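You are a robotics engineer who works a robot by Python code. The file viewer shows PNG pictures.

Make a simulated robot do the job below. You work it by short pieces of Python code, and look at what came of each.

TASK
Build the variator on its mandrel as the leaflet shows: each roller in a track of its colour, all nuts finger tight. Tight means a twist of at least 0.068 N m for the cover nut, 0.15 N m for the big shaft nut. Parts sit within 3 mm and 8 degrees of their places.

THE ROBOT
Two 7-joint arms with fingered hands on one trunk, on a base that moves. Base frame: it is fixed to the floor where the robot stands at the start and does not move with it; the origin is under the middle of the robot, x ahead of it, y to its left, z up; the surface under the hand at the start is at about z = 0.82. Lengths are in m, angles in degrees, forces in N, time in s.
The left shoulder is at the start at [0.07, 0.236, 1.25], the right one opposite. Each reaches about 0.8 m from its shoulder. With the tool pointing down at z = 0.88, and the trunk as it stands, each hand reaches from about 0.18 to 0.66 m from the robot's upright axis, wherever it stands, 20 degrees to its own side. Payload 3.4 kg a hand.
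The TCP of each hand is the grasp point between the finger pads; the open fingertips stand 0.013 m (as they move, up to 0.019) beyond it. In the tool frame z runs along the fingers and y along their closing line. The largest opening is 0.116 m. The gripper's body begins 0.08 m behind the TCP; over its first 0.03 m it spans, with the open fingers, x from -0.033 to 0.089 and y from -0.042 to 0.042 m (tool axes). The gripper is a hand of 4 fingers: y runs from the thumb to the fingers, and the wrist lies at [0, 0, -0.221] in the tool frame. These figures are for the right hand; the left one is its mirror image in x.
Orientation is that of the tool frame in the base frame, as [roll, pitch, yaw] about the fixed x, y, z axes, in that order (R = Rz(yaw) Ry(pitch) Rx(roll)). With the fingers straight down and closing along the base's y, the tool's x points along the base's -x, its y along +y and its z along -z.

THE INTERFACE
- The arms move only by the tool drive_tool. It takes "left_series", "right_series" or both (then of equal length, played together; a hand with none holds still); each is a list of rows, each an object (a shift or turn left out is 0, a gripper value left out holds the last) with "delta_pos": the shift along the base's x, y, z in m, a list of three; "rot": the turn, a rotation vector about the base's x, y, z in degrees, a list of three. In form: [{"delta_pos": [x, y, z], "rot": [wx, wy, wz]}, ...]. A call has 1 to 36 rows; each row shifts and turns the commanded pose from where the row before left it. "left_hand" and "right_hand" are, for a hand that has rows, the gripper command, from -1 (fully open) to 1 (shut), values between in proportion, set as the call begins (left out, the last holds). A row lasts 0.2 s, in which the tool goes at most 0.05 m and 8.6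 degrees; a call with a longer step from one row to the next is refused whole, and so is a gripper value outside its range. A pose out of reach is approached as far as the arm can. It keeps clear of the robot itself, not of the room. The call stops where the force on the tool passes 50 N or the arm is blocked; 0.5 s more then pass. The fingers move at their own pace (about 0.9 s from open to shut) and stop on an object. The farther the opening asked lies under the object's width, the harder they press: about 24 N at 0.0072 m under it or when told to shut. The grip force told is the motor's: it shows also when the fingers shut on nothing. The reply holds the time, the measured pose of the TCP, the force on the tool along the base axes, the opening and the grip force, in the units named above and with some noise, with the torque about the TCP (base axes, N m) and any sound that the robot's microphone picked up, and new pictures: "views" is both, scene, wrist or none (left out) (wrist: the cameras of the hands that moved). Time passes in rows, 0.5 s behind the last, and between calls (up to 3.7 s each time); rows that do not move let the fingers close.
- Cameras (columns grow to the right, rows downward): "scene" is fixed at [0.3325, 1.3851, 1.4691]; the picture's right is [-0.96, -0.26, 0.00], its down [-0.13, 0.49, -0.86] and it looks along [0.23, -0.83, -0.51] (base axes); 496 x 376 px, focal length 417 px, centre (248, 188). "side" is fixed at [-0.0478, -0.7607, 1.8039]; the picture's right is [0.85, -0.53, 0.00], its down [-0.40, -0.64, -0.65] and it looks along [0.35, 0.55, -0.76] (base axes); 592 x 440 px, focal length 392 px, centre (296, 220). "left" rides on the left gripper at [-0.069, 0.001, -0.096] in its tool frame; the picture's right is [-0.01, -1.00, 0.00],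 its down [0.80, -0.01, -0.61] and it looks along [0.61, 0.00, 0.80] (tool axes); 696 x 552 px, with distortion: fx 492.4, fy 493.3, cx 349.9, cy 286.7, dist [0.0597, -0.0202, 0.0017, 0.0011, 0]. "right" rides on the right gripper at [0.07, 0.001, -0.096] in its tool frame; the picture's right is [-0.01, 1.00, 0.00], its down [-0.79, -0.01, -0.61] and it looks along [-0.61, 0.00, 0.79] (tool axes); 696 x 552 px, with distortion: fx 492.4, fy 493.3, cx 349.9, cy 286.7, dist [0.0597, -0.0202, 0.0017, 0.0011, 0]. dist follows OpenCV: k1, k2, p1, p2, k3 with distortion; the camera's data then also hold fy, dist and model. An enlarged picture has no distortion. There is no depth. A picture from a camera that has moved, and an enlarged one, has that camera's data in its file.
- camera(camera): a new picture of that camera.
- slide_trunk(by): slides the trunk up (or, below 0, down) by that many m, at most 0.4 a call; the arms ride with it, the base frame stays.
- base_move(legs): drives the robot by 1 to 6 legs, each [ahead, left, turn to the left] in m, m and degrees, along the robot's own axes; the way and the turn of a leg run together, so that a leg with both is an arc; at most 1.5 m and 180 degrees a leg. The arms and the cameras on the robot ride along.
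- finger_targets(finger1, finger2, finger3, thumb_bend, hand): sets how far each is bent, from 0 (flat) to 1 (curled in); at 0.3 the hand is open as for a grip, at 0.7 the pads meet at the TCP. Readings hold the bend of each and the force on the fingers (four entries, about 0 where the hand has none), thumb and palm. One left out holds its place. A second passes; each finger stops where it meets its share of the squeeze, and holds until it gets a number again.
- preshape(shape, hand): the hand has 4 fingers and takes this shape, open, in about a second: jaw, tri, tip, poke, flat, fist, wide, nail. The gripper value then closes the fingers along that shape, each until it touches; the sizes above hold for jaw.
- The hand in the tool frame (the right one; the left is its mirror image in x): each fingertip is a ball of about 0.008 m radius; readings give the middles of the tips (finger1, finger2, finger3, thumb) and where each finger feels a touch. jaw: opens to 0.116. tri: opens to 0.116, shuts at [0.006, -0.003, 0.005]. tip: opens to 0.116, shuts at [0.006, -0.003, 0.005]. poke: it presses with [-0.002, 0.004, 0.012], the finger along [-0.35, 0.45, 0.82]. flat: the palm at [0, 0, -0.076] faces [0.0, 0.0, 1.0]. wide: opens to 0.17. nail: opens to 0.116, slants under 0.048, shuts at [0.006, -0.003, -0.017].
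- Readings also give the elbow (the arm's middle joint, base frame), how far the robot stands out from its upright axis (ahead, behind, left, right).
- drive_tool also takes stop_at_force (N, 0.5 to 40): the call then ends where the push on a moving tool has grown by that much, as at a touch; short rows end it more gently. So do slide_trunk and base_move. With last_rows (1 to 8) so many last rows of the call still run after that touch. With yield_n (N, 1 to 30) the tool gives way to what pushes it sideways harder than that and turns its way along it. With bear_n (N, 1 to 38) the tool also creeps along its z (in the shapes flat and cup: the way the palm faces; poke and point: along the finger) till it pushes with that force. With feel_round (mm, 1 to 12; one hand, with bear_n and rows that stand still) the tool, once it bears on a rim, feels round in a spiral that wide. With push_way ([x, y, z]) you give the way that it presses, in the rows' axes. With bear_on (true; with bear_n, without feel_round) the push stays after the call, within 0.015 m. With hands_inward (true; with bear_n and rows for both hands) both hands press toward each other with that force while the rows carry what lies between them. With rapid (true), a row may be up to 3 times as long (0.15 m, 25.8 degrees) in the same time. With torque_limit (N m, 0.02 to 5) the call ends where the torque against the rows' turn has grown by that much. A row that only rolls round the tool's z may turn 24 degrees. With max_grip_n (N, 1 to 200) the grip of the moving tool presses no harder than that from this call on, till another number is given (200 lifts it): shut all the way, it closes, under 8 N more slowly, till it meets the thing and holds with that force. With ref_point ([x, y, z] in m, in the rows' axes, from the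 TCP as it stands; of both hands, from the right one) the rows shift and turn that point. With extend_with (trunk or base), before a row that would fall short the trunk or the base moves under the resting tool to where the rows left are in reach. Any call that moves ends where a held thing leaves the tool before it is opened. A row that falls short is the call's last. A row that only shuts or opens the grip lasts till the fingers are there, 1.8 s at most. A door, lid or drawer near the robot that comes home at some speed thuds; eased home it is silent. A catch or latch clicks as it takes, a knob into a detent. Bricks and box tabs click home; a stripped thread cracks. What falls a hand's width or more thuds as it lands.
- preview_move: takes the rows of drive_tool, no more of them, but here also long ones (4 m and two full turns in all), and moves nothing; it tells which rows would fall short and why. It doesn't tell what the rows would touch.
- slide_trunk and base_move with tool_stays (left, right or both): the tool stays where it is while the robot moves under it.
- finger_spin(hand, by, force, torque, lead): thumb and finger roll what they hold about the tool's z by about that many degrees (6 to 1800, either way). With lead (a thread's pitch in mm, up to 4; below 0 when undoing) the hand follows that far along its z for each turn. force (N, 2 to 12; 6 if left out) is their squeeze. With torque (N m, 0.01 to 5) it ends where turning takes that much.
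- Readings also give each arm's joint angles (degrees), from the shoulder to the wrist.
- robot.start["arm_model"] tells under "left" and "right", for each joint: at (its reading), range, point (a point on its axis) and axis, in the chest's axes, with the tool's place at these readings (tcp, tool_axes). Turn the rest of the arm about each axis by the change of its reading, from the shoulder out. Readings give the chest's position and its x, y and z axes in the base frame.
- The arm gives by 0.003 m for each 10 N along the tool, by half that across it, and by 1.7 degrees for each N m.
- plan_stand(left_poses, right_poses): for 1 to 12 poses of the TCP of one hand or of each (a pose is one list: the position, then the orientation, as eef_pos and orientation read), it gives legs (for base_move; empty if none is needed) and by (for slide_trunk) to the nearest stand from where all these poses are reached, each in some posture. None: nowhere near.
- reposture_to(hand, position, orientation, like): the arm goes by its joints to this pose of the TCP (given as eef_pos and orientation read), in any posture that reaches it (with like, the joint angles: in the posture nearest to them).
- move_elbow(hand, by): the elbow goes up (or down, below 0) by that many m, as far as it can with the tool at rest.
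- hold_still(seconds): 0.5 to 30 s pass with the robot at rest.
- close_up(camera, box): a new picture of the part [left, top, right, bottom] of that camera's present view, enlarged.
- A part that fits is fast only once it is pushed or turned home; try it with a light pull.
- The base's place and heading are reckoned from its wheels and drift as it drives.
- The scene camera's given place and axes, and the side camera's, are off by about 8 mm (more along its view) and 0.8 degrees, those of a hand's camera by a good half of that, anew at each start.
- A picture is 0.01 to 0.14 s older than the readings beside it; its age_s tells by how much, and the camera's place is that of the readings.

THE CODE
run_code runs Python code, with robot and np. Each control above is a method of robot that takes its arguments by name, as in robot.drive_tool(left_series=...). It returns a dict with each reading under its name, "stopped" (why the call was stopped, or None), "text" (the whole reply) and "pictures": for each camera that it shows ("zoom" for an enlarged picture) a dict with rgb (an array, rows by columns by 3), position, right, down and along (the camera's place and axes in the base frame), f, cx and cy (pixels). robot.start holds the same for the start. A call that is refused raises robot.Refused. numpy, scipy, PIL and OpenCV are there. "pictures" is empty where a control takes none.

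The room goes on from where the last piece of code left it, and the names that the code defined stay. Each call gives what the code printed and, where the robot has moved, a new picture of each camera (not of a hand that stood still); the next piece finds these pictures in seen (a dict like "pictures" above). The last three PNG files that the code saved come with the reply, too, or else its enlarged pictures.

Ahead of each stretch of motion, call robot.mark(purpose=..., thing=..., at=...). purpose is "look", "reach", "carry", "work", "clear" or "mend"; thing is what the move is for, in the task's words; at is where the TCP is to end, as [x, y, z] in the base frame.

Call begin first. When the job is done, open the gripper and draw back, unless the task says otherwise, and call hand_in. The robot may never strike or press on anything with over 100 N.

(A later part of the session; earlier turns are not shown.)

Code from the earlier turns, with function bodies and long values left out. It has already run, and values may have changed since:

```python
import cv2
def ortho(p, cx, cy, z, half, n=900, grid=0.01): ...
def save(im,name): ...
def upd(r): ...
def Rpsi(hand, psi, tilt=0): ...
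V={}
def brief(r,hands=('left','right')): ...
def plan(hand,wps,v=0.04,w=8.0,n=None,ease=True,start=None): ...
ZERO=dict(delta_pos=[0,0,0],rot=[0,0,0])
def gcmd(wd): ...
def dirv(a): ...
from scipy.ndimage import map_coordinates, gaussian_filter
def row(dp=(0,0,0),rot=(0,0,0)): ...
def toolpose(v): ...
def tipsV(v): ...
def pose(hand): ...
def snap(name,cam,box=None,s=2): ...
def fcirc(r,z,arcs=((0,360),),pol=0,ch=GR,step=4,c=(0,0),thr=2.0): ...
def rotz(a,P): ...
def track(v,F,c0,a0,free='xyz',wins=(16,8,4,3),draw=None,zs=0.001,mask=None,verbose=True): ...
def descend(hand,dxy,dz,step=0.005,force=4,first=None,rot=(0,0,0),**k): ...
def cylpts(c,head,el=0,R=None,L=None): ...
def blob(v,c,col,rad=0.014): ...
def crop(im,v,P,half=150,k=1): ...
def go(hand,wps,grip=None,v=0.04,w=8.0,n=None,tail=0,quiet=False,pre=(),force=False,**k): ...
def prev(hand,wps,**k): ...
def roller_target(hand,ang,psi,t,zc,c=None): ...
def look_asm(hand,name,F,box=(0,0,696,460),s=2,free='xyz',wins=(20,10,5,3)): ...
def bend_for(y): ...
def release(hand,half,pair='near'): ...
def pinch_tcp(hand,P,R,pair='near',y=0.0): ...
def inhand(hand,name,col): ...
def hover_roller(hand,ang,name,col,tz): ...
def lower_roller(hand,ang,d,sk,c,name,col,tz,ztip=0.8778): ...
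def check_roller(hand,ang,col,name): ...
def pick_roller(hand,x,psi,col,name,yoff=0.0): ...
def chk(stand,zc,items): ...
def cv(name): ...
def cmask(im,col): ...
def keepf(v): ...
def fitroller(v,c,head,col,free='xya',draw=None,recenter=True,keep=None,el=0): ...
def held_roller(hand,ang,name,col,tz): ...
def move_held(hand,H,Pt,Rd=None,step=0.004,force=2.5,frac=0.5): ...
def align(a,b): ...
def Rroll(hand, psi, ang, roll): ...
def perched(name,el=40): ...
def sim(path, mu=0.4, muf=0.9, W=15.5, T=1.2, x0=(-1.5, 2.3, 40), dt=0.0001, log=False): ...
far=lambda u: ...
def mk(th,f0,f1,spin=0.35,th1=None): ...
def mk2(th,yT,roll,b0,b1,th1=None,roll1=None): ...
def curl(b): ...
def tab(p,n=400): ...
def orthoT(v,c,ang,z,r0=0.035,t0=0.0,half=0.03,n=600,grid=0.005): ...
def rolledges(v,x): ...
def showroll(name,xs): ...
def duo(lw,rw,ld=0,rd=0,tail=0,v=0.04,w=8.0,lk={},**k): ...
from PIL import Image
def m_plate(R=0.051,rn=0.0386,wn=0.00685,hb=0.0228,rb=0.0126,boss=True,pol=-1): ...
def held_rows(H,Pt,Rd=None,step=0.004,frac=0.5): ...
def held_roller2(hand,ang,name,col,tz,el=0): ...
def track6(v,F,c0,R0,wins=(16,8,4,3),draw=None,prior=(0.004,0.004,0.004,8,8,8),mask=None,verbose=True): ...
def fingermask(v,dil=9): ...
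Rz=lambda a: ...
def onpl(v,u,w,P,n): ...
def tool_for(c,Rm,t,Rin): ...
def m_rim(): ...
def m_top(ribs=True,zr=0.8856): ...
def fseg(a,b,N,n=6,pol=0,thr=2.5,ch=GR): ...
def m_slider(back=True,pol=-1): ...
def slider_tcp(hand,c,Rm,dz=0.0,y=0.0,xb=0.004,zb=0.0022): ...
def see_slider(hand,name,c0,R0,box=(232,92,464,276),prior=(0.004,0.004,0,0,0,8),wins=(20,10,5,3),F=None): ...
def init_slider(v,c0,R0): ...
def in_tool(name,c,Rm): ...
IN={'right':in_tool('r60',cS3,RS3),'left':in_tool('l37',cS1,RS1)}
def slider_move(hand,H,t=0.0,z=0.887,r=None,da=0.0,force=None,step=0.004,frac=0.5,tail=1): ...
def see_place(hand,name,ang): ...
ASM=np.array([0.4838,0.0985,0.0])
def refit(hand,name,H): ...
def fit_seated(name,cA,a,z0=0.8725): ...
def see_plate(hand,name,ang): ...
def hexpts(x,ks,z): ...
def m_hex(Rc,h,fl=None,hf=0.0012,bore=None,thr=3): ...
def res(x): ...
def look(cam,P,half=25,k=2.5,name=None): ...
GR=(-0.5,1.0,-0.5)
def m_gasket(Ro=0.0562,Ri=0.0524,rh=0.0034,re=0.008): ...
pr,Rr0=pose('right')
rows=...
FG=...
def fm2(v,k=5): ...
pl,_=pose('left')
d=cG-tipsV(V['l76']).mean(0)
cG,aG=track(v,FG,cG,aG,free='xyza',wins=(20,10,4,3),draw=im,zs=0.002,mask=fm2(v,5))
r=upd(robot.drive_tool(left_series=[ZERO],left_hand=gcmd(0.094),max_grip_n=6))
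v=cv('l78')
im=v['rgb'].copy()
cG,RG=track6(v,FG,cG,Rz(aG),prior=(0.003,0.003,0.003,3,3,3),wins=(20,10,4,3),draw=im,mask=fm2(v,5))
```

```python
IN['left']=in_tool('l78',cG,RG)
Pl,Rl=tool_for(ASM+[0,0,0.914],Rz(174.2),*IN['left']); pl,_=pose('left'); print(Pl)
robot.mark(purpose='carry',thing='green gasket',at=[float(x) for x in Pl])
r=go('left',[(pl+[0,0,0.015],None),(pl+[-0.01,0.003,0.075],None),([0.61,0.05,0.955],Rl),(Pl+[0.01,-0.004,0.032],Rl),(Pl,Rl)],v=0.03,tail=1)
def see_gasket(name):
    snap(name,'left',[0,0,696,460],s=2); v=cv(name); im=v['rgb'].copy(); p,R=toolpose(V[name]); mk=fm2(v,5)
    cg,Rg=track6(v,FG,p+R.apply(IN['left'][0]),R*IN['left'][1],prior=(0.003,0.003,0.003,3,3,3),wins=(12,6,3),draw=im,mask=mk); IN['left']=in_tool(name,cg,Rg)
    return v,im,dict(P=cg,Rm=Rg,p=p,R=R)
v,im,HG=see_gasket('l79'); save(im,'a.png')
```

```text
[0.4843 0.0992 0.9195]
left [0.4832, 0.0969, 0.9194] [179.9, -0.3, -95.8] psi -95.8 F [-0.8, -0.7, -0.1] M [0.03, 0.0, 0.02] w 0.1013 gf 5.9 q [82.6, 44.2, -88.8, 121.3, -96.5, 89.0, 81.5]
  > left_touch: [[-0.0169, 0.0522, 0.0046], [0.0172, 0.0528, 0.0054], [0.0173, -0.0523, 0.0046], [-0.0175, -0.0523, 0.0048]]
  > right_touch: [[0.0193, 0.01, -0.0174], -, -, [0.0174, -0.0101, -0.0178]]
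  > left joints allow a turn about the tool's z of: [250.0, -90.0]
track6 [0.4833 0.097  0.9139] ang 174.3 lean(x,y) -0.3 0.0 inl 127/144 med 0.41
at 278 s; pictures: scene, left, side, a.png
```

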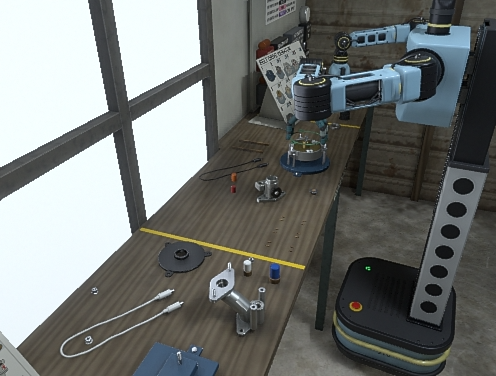

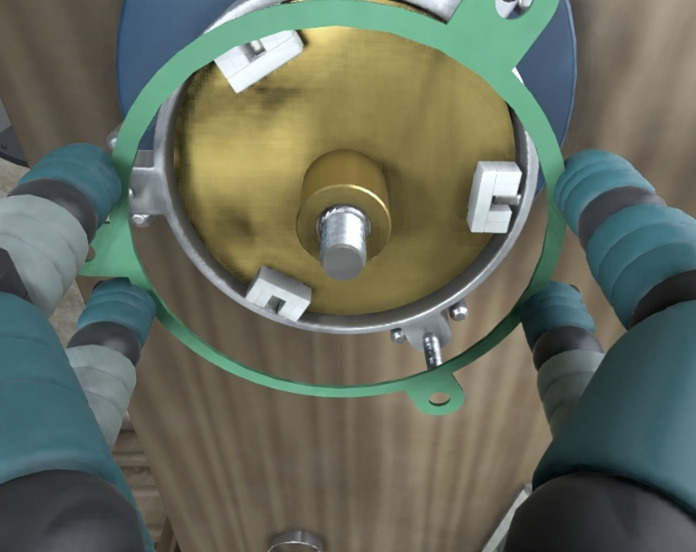

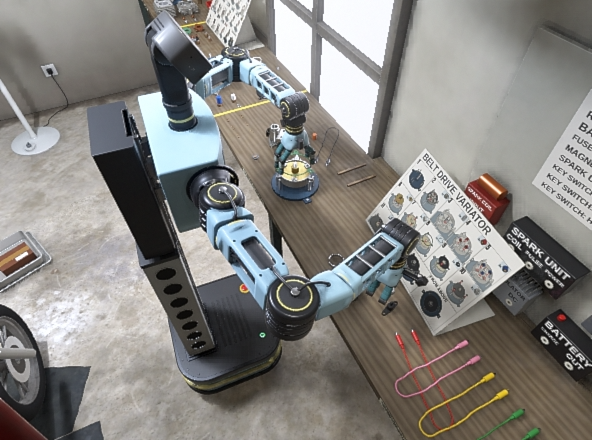

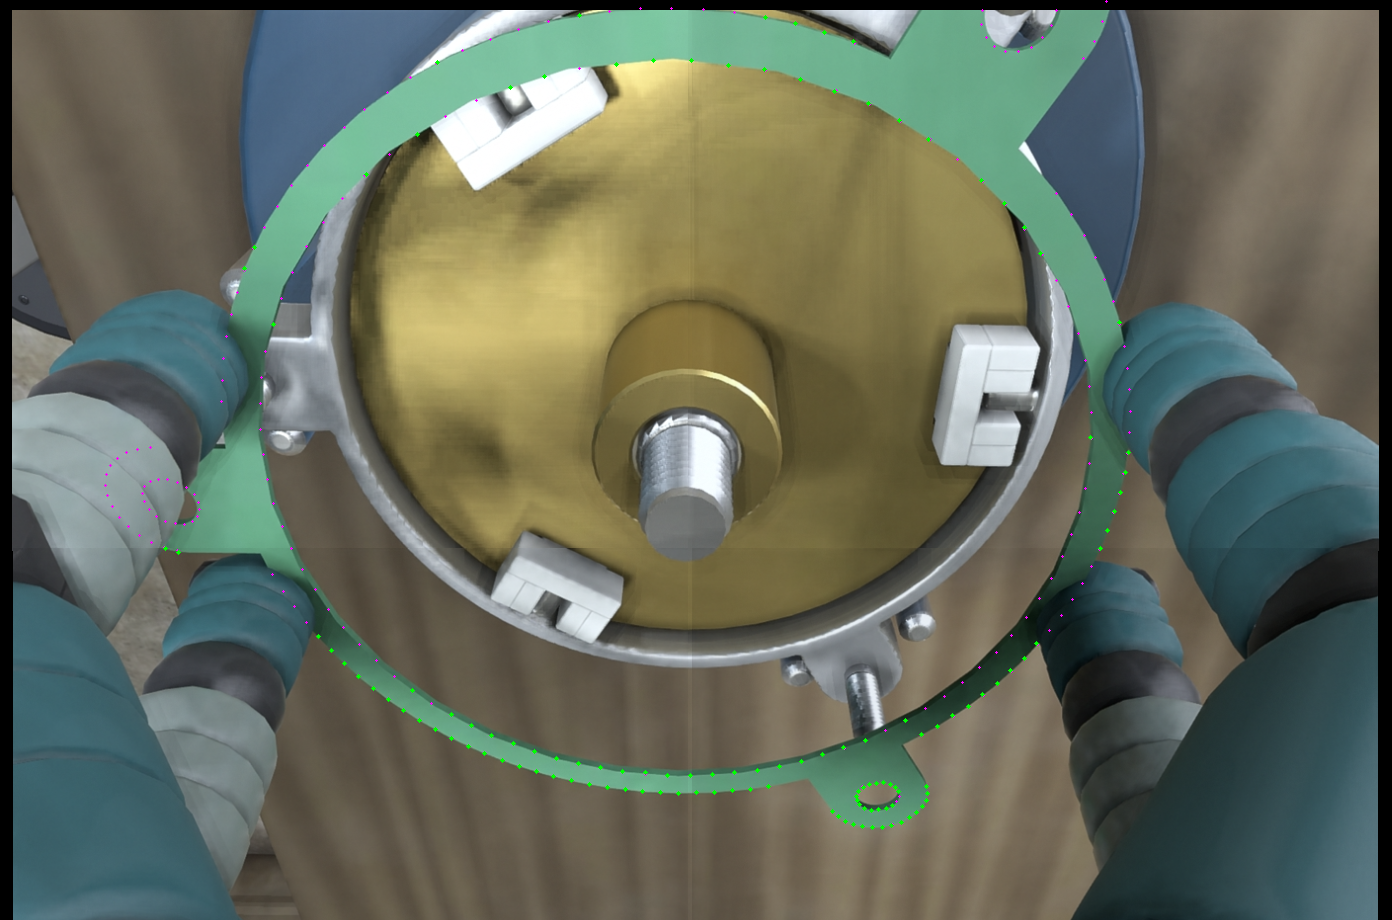

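```python
def greenmask(v,k=7):
    im=gaussian_filter(v['rgb'].astype(np.float32),(1,1,0)); m=(im@np.array(GR,np.float32)>9)&(im[...,1]>im[...,0]+12)
    return cv2.dilate(m.astype(np.uint8),np.ones((k,k),np.uint8))>0
def m_house(v,c0,a0,zlo=0.888,zhi=0.900):
    F=[fcirc(0.0558,0.8856,arcs=[(14+120*k,106+120*k) for k in range(3)],step=3,thr=3,pol=-1),fcirc(0.0127,0.903,step=10,thr=3,pol=0)]
    for k in range(3):
        s=0.065*dirv(120*k); d=s-rotz(-a0,v['position']-c0); d[2]=0; d/=np.linalg.norm(d); n=np.array([-d[1],d[0],0])
        for sg in (1,-1): F.append(fseg(s+sg*0.0029*n+[0,0,zlo],s+sg*0.0029*n+[0,0,zhi],sg*n,n=10,thr=3))
    return F
im=v['rgb'].copy(); cH,aH=track(v,m_house(v,ASM,54.2),ASM,54.2,free='xyza',wins=(12,6,3),draw=im,mask=fm2(v,5)|greenmask(v),zs=0.0005); save(im,'a.png')
save(np.hstack([orthoT(v,cH,aH+240,z,r0=0.062,half=0.016,n=480,grid=0.002) for z in (0.8856,0.902)]+[ortho(v,cH[0],cH[1],z,0.016,n=480,grid=0.002) for z in (0.903,0.920)]),'b.png')
```

```text
track [ 0.4844  0.0984  0.0004 53.6065] inl 28/37 med 0.44
at 278 s; pictures: a.png, b.png
```

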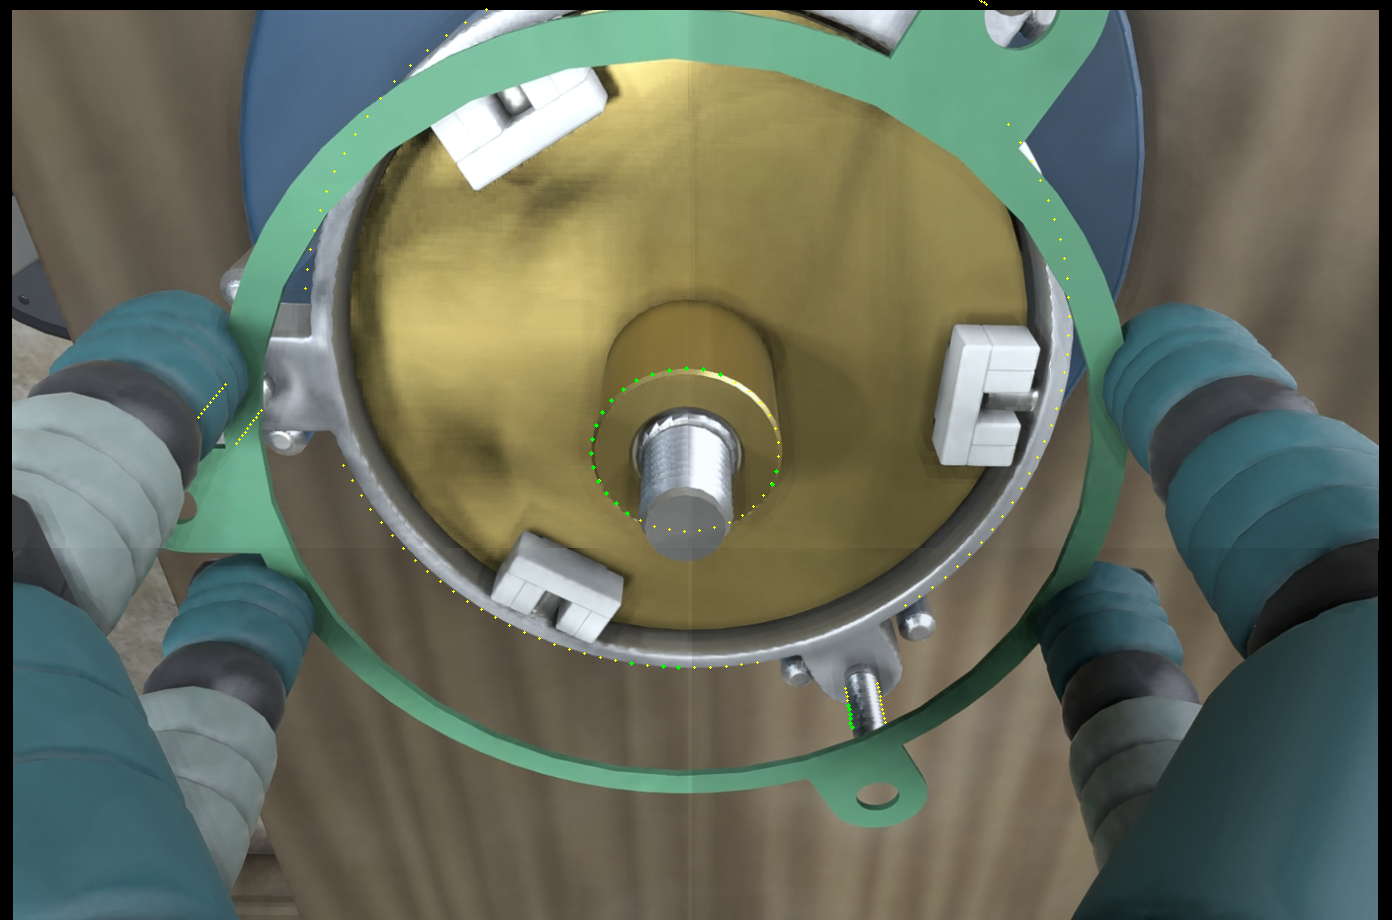

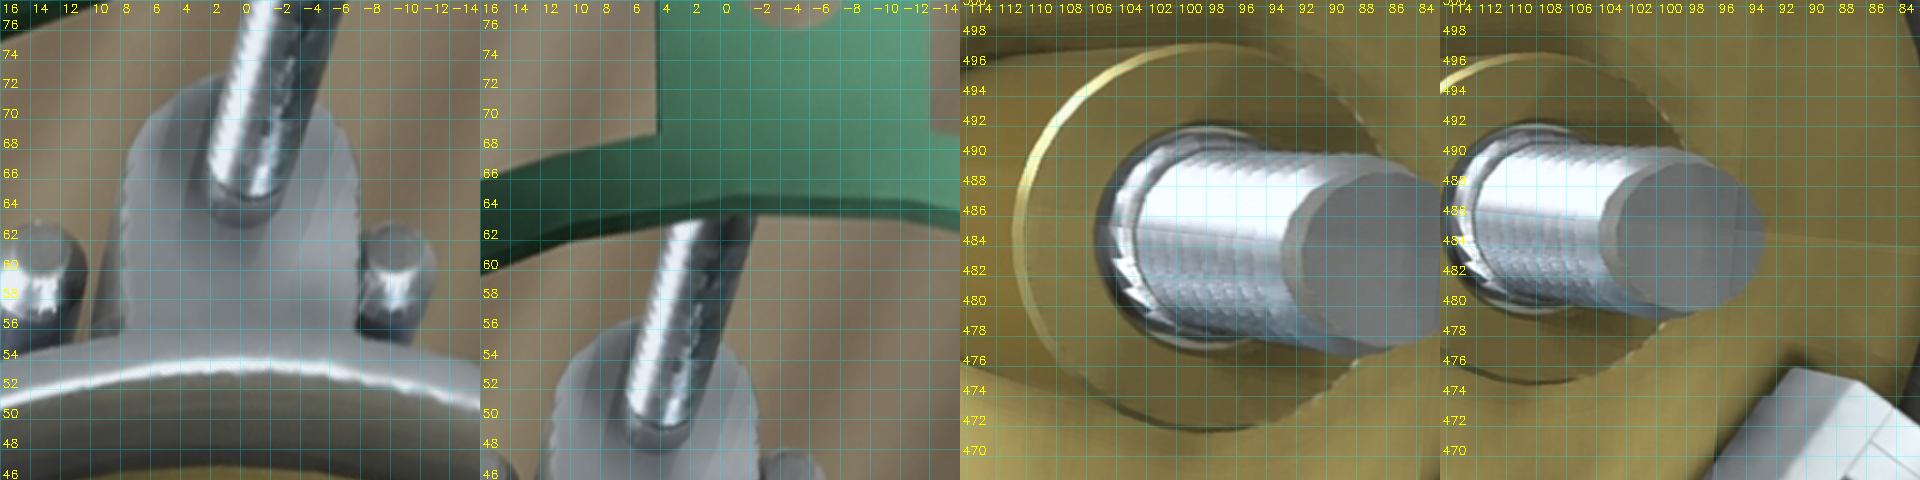

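```python
def hmove(hand,H,Pt,Rt,step=0.004,frac=0.5,tail=1,**k):
    rr=held_rows(H,np.asarray(Pt,float),Rt*H['Rm'].inv(),step=step,frac=frac)+[ZERO]*tail
    q=upd(robot.drive_tool(**{hand+'_series':rr},**k)); brief(q,(hand,)); print(q[hand+'_finger forces']); return q
robot.mark(purpose='carry',thing='green gasket',at=[0.4843,0.0985,0.895])
hmove('left',HG,[cH[0],cH[1],0.9055],Rz(aH+120),step=0.003,tail=2)
v,im,HG=see_gasket('l80'); cH,aH=track(v,m_house(v,cH,aH),cH*[1,1,0],aH,free='xyza',wins=(12,6,3),draw=im,mask=fm2(v,5)|greenmask(v),zs=0.0005); save(im,'a.png')
save(np.hstack([look('scene',ASM+[0,0,0.895],25),look('side',ASM+[0,0,0.895],25)]),'b.png')
```

```text
left [0.4843, 0.0993, 0.9124] [179.4, -0.6, -96.4] psi -96.4 F [0.4, 0.4, -0.2] M [-0.03, 0.02, 0.01] w 0.1019 gf 6.3 q [81.8, 44.4, -89.3, 120.3, -97.0, 88.2, 80.0]
  > left_touch: [[-0.0173, 0.0532, 0.0048], [0.0174, 0.0528, 0.0043], [0.0174, -0.0532, 0.0045], [-0.0171, -0.0517, 0.005]]
  > right_touch: [[0.0189, 0.01, -0.0179], -, -, [0.0179, -0.0092, -0.0181]]
  > left joints allow a turn about the tool's z of: [250.0, -90.0]
[5.5, 5.3, 5.2, 0.0, 5.5, 0.0]
track6 [0.4847 0.0989 0.9062] ang 174.1 lean(x,y) 0.2 0.3 inl 118/133 med 0.39
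track [ 0.4838  0.099   0.0008 56.508 ] inl 31/35 med 0.60
at 280 s; pictures: scene, left, side, a.png, b.png
```

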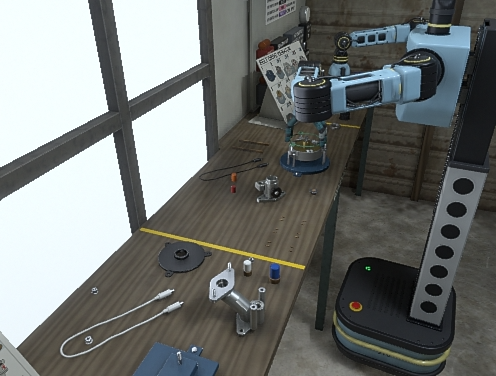

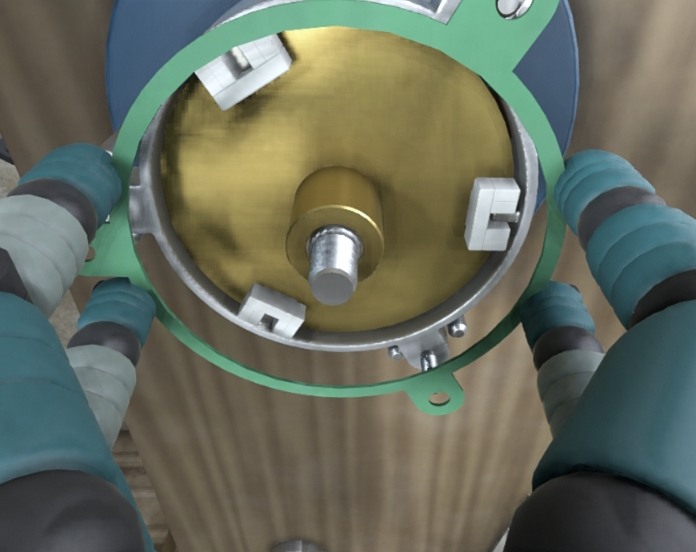

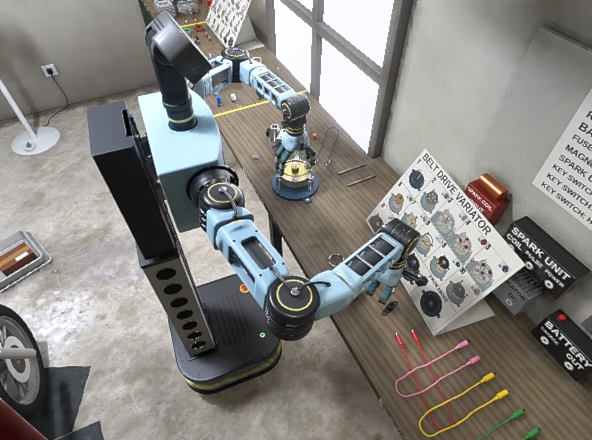

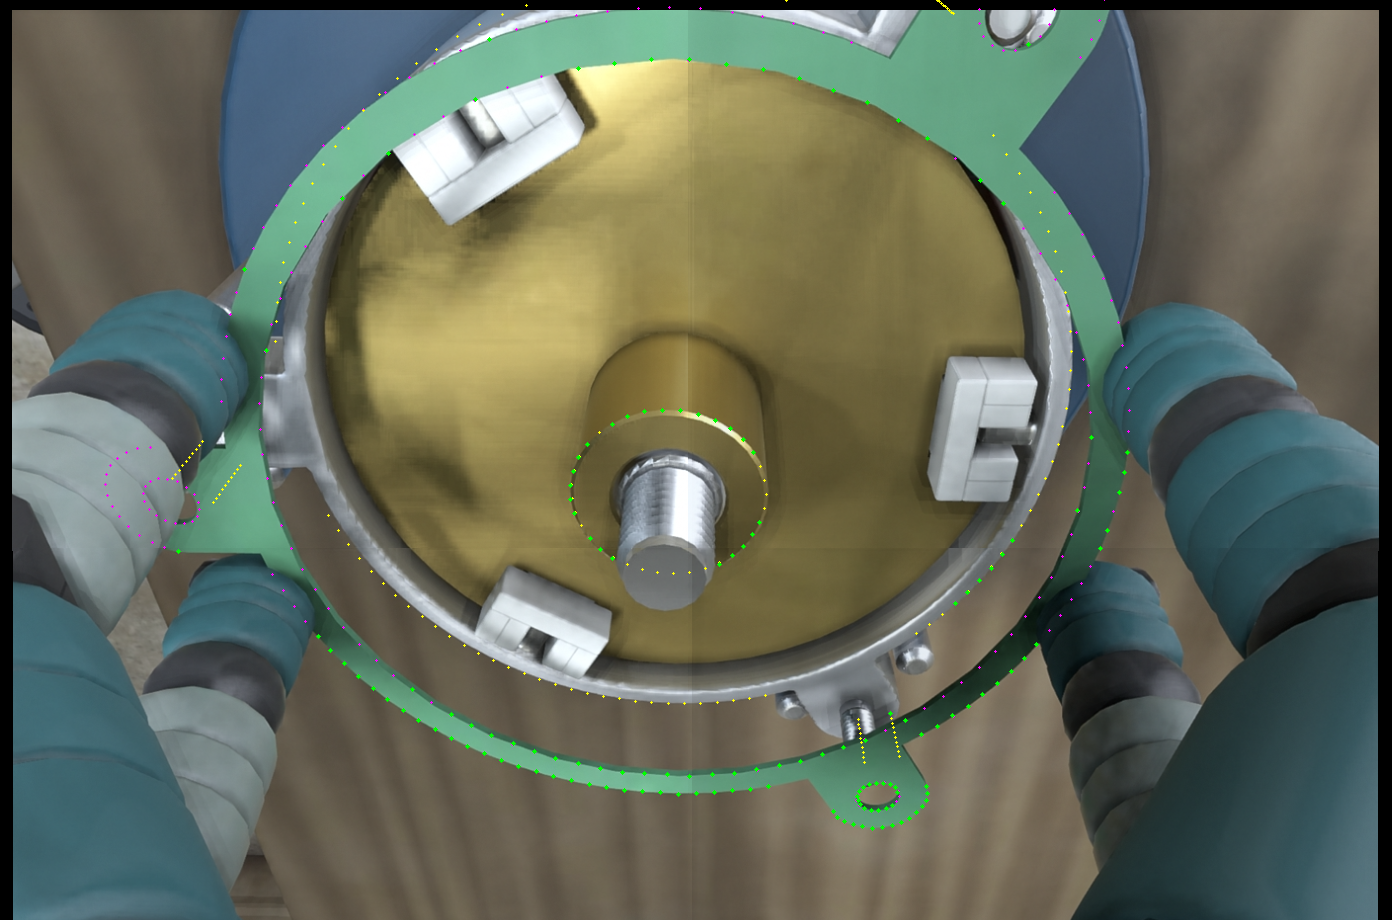

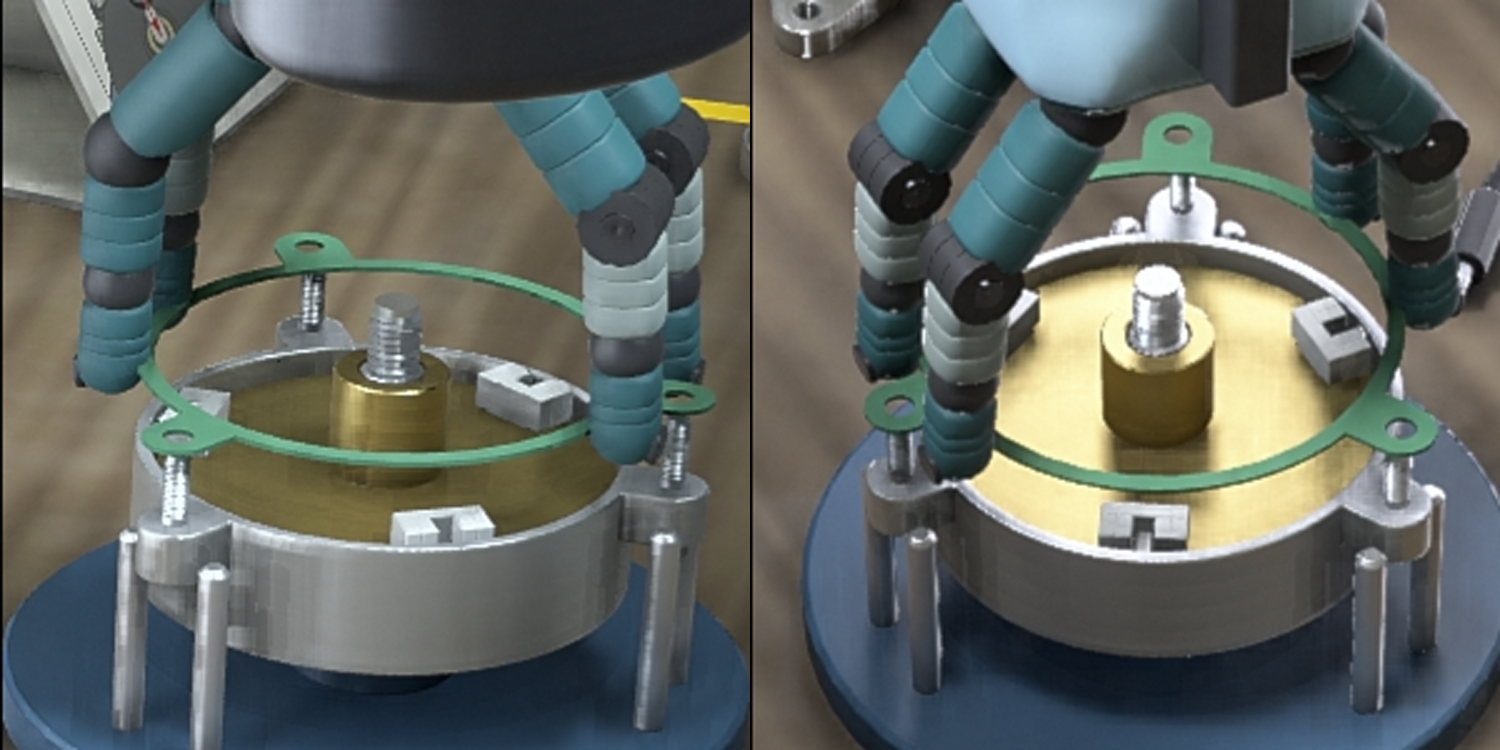

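```python
rr=[row((-0.0005,-0.0006,-0.001),(0,0,-0.45)),row((0,0,-0.0015))]+[row((0,0,-0.002))]*3+[ZERO]
q=upd(robot.drive_tool(left_series=rr,stop_at_force=2)); brief(q,('left',)); print(q['left_finger forces'])
v,im,HG=see_gasket('l81'); save(im,'a.png')
save(np.hstack([look('scene',ASM+[0,0,0.895],25),look('side',ASM+[0,0,0.895],25)]),'b.png')
```

```text
left [0.4847, 0.1008, 0.9033] [179.4, -0.4, -96.8] psi -96.8 F [-0.1, 0.3, -0.1] M [-0.01, -0.01, 0.0] w 0.1029 gf 5.7 q [81.0, 44.1, -89.9, 120.0, -98.1, 87.5, 79.5]
  > left_touch: [[-0.0169, 0.0533, 0.0056], [0.0171, 0.0532, 0.0051], [0.0167, -0.0531, 0.0051], [-0.0156, -0.0529, 0.0052]]
  > right_touch: [[0.0192, 0.0096, -0.0176], -, -, [0.0176, -0.0092, -0.0177]]
  > left joints allow a turn about the tool's z of: [250.0, -90.0]
[5.2, 5.5, 4.8, 0.0, 5.9, 0.0]
track6 [0.485  0.0992 0.8974] ang 173.4 lean(x,y) 0.7 0.8 inl 110/123 med 0.38
at 281 s; pictures: scene, left, side, a.png, b.png
```

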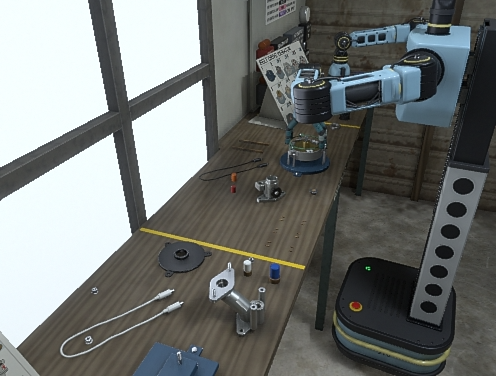

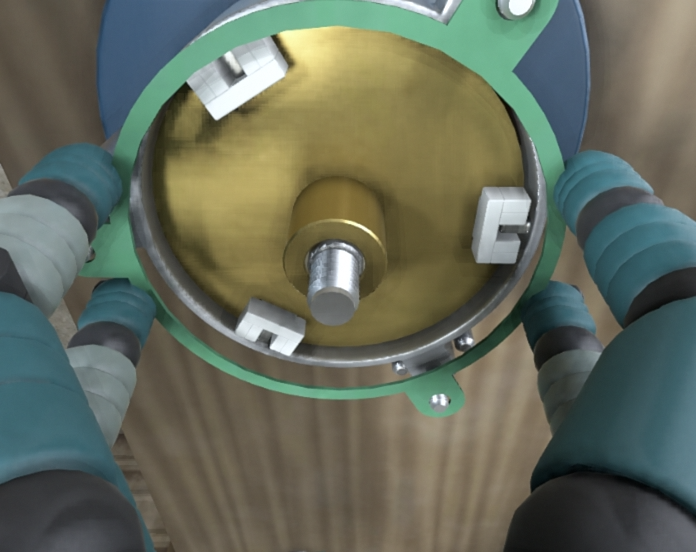

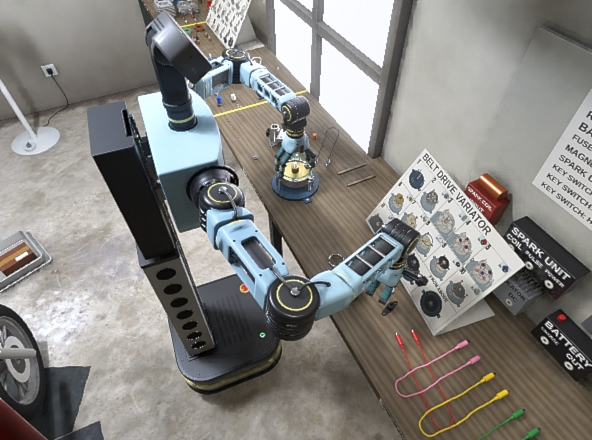

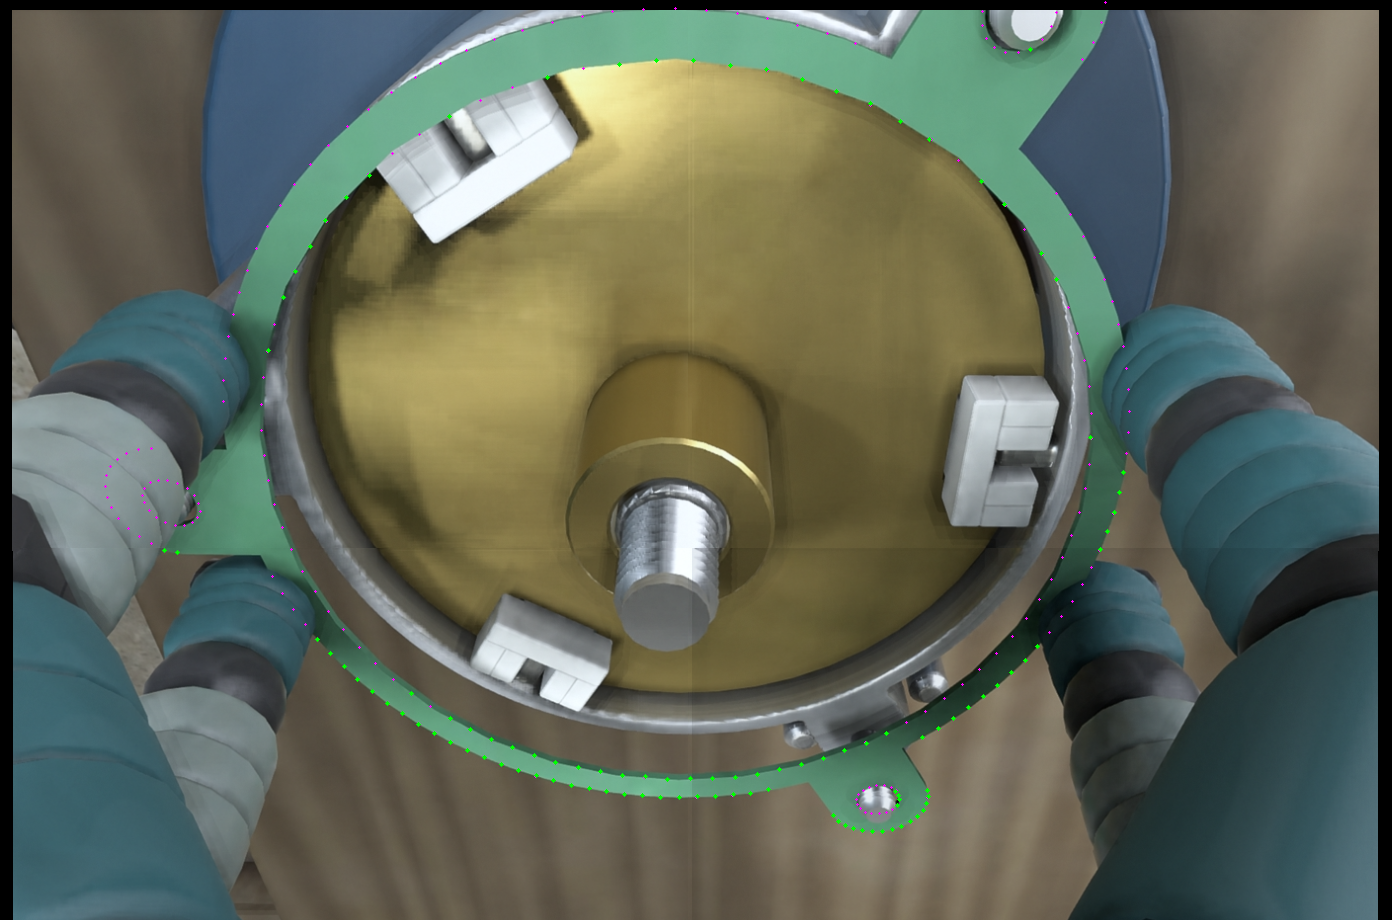

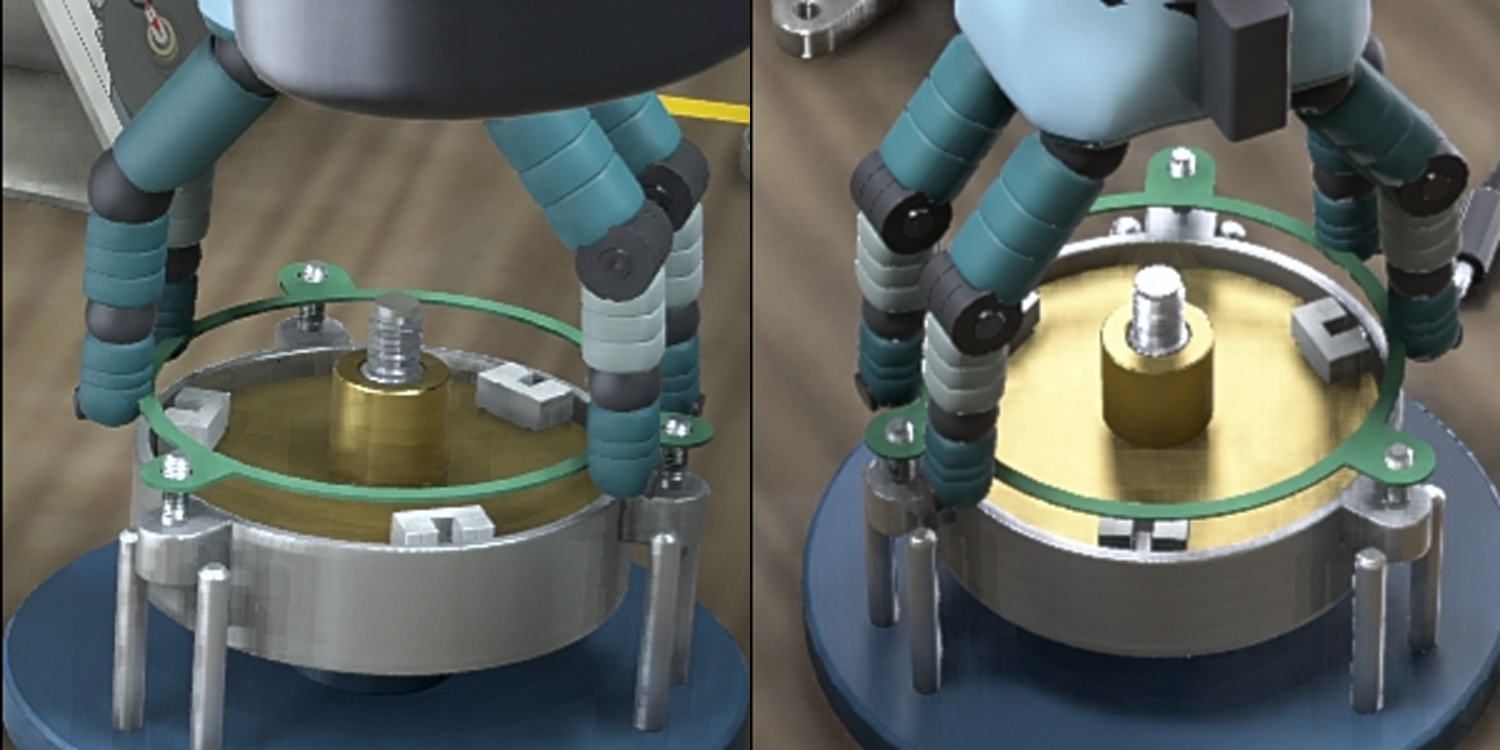

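```python
rr=[row((0,0,-0.003))]*3
q=upd(robot.drive_tool(left_series=rr,stop_at_force=2)); brief(q,('left',)); print(q['left_finger forces'])
robot.mark(purpose='clear',thing='green gasket',at=[0.4845,0.1,0.895])
q=upd(robot.drive_tool(left_series=[ZERO],left_hand=-1)); brief(q,('left',))
v,im,HG=see_gasket('l82'); save(im,'a.png')
save(np.hstack([look('scene',ASM+[0,0,0.895],25),look('side',ASM+[0,0,0.895],25)]),'b.png')
```

```text
left [0.483, 0.0994, 0.8935] [179.4, -0.4, -96.8] psi -96.8 F [-0.1, -0.1, -0.3] M [0.0, 0.01, 0.0] w 0.1029 gf 6.4 q [80.1, 44.0, -90.7, 119.8, -99.4, 86.6, 79.5]
  > left_touch: [[-0.0168, 0.0525, 0.0051], [0.0169, 0.0524, 0.0054], [0.0169, -0.0529, 0.0056], [-0.0157, -0.0523, 0.0052]]
  > right_touch: [[0.0188, 0.0097, -0.0184], -, -, [0.0176, -0.0098, -0.0177]]
  > left joints allow a turn about the tool's z of: [250.0, -90.0]
[5.0, 5.4, 5.0, 0.0, 6.1, 0.0]
left [0.4828, 0.0993, 0.8932] [179.4, -0.4, -96.8] psi -96.8 F [0.3, 0.6, -0.7] M [-0.03, -0.03, 0.0] w 0.1161 gf 0.0 q [80.0, 44.0, -90.7, 119.8, -99.5, 86.6, 79.5]
  > right_touch: [[0.0188, 0.0104, -0.018], -, -, [0.0189, -0.0089, -0.0177]]
  > left joints allow a turn about the tool's z of: [250.0, -90.0]
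track6 [0.4838 0.0988 0.8863] ang 173.2 lean(x,y) 0.2 0.1 inl 125/135 med 0.33
at 284 s; pictures: scene, left, side, a.png, b.png
```

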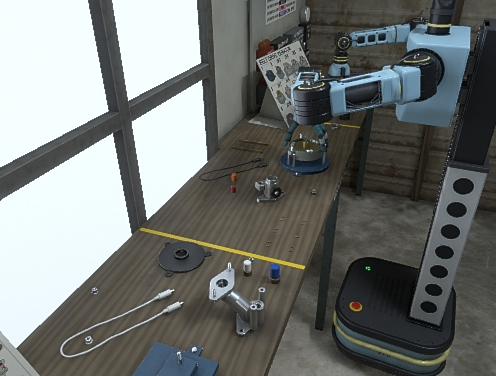

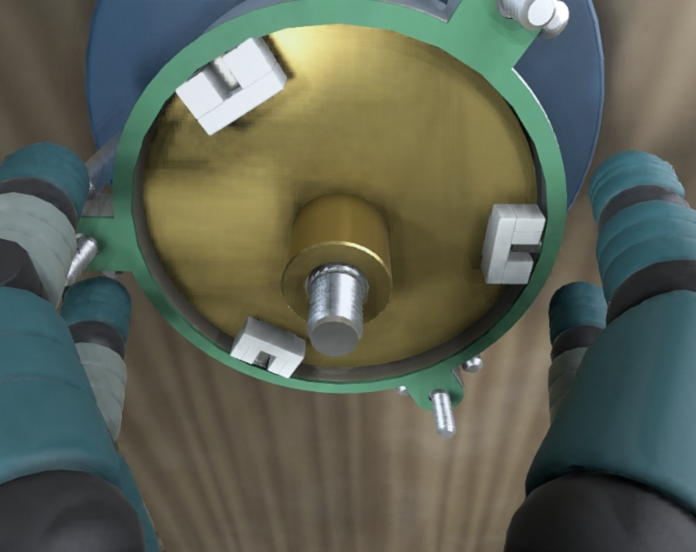

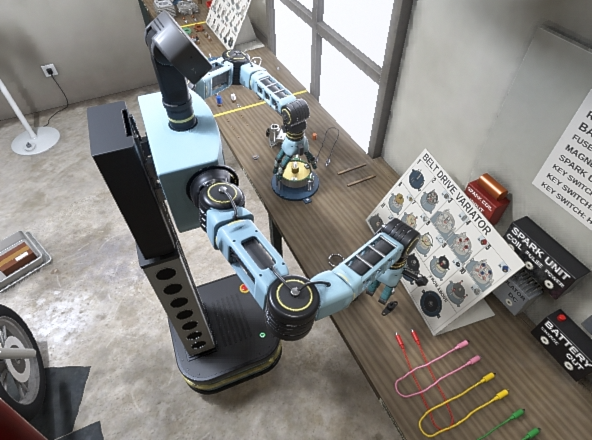

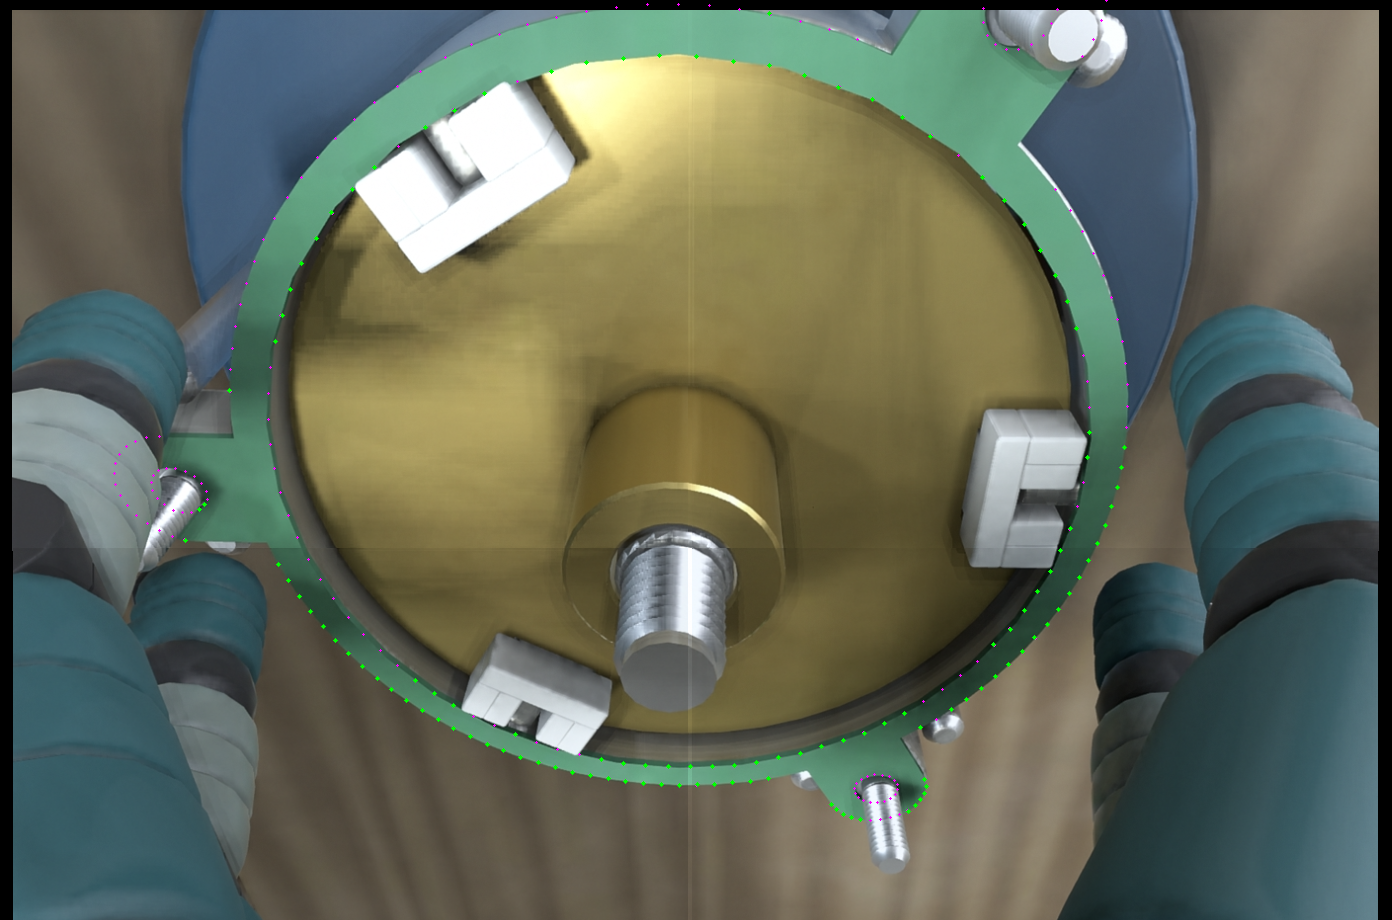

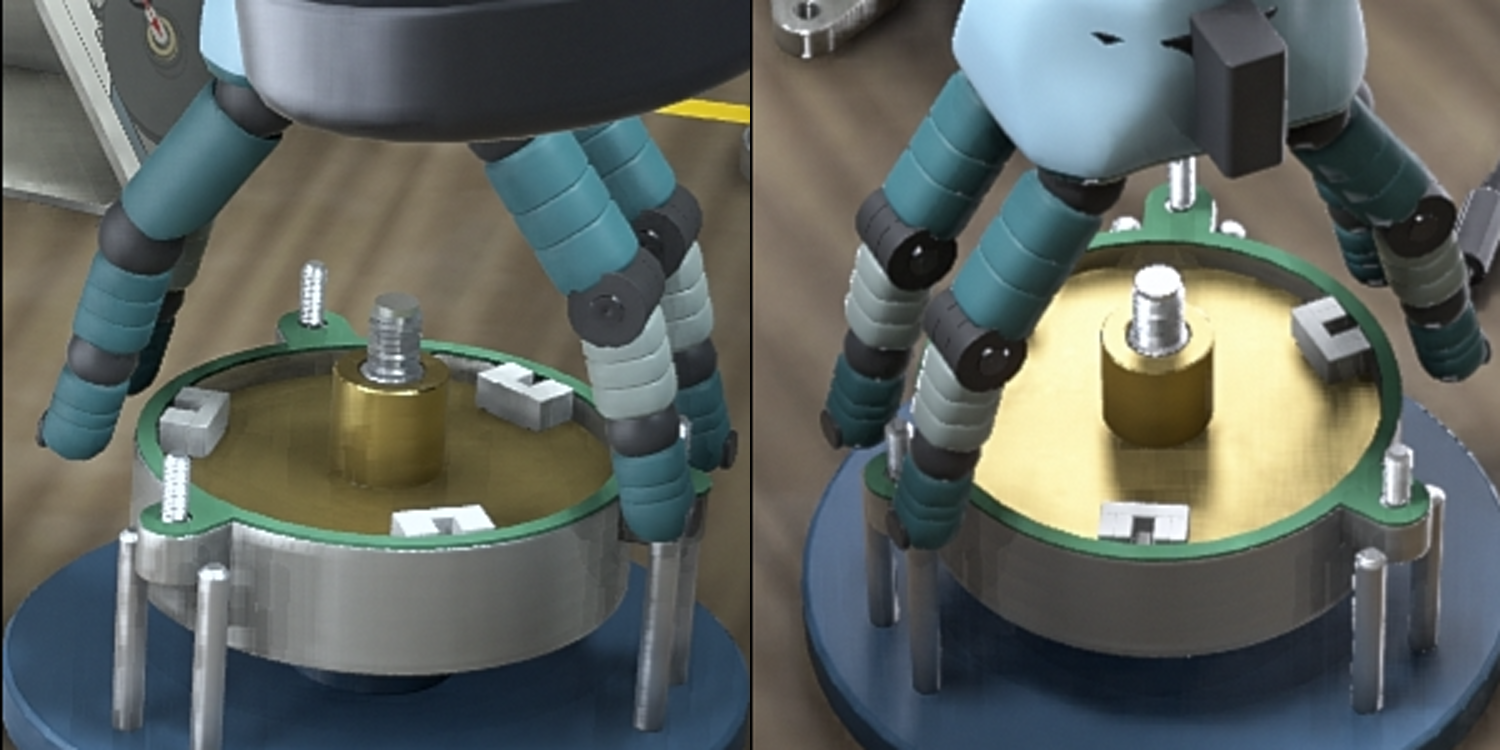

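```python
im=np.array(Image.open('rect.png')); print(im.shape); save(im,'a.png')
save(np.hstack([look('scene',[0.697,0.672,0.83],32,2.2,'scCov'),look('side',[0.697,0.672,0.83],32,2.2,'sdCov')]),'b.png')
save(V['l2']['rgb'],'c.png')
```

```text
(1150, 1500, 3)
at 284 s; pictures: a.png, b.png, c.png
```

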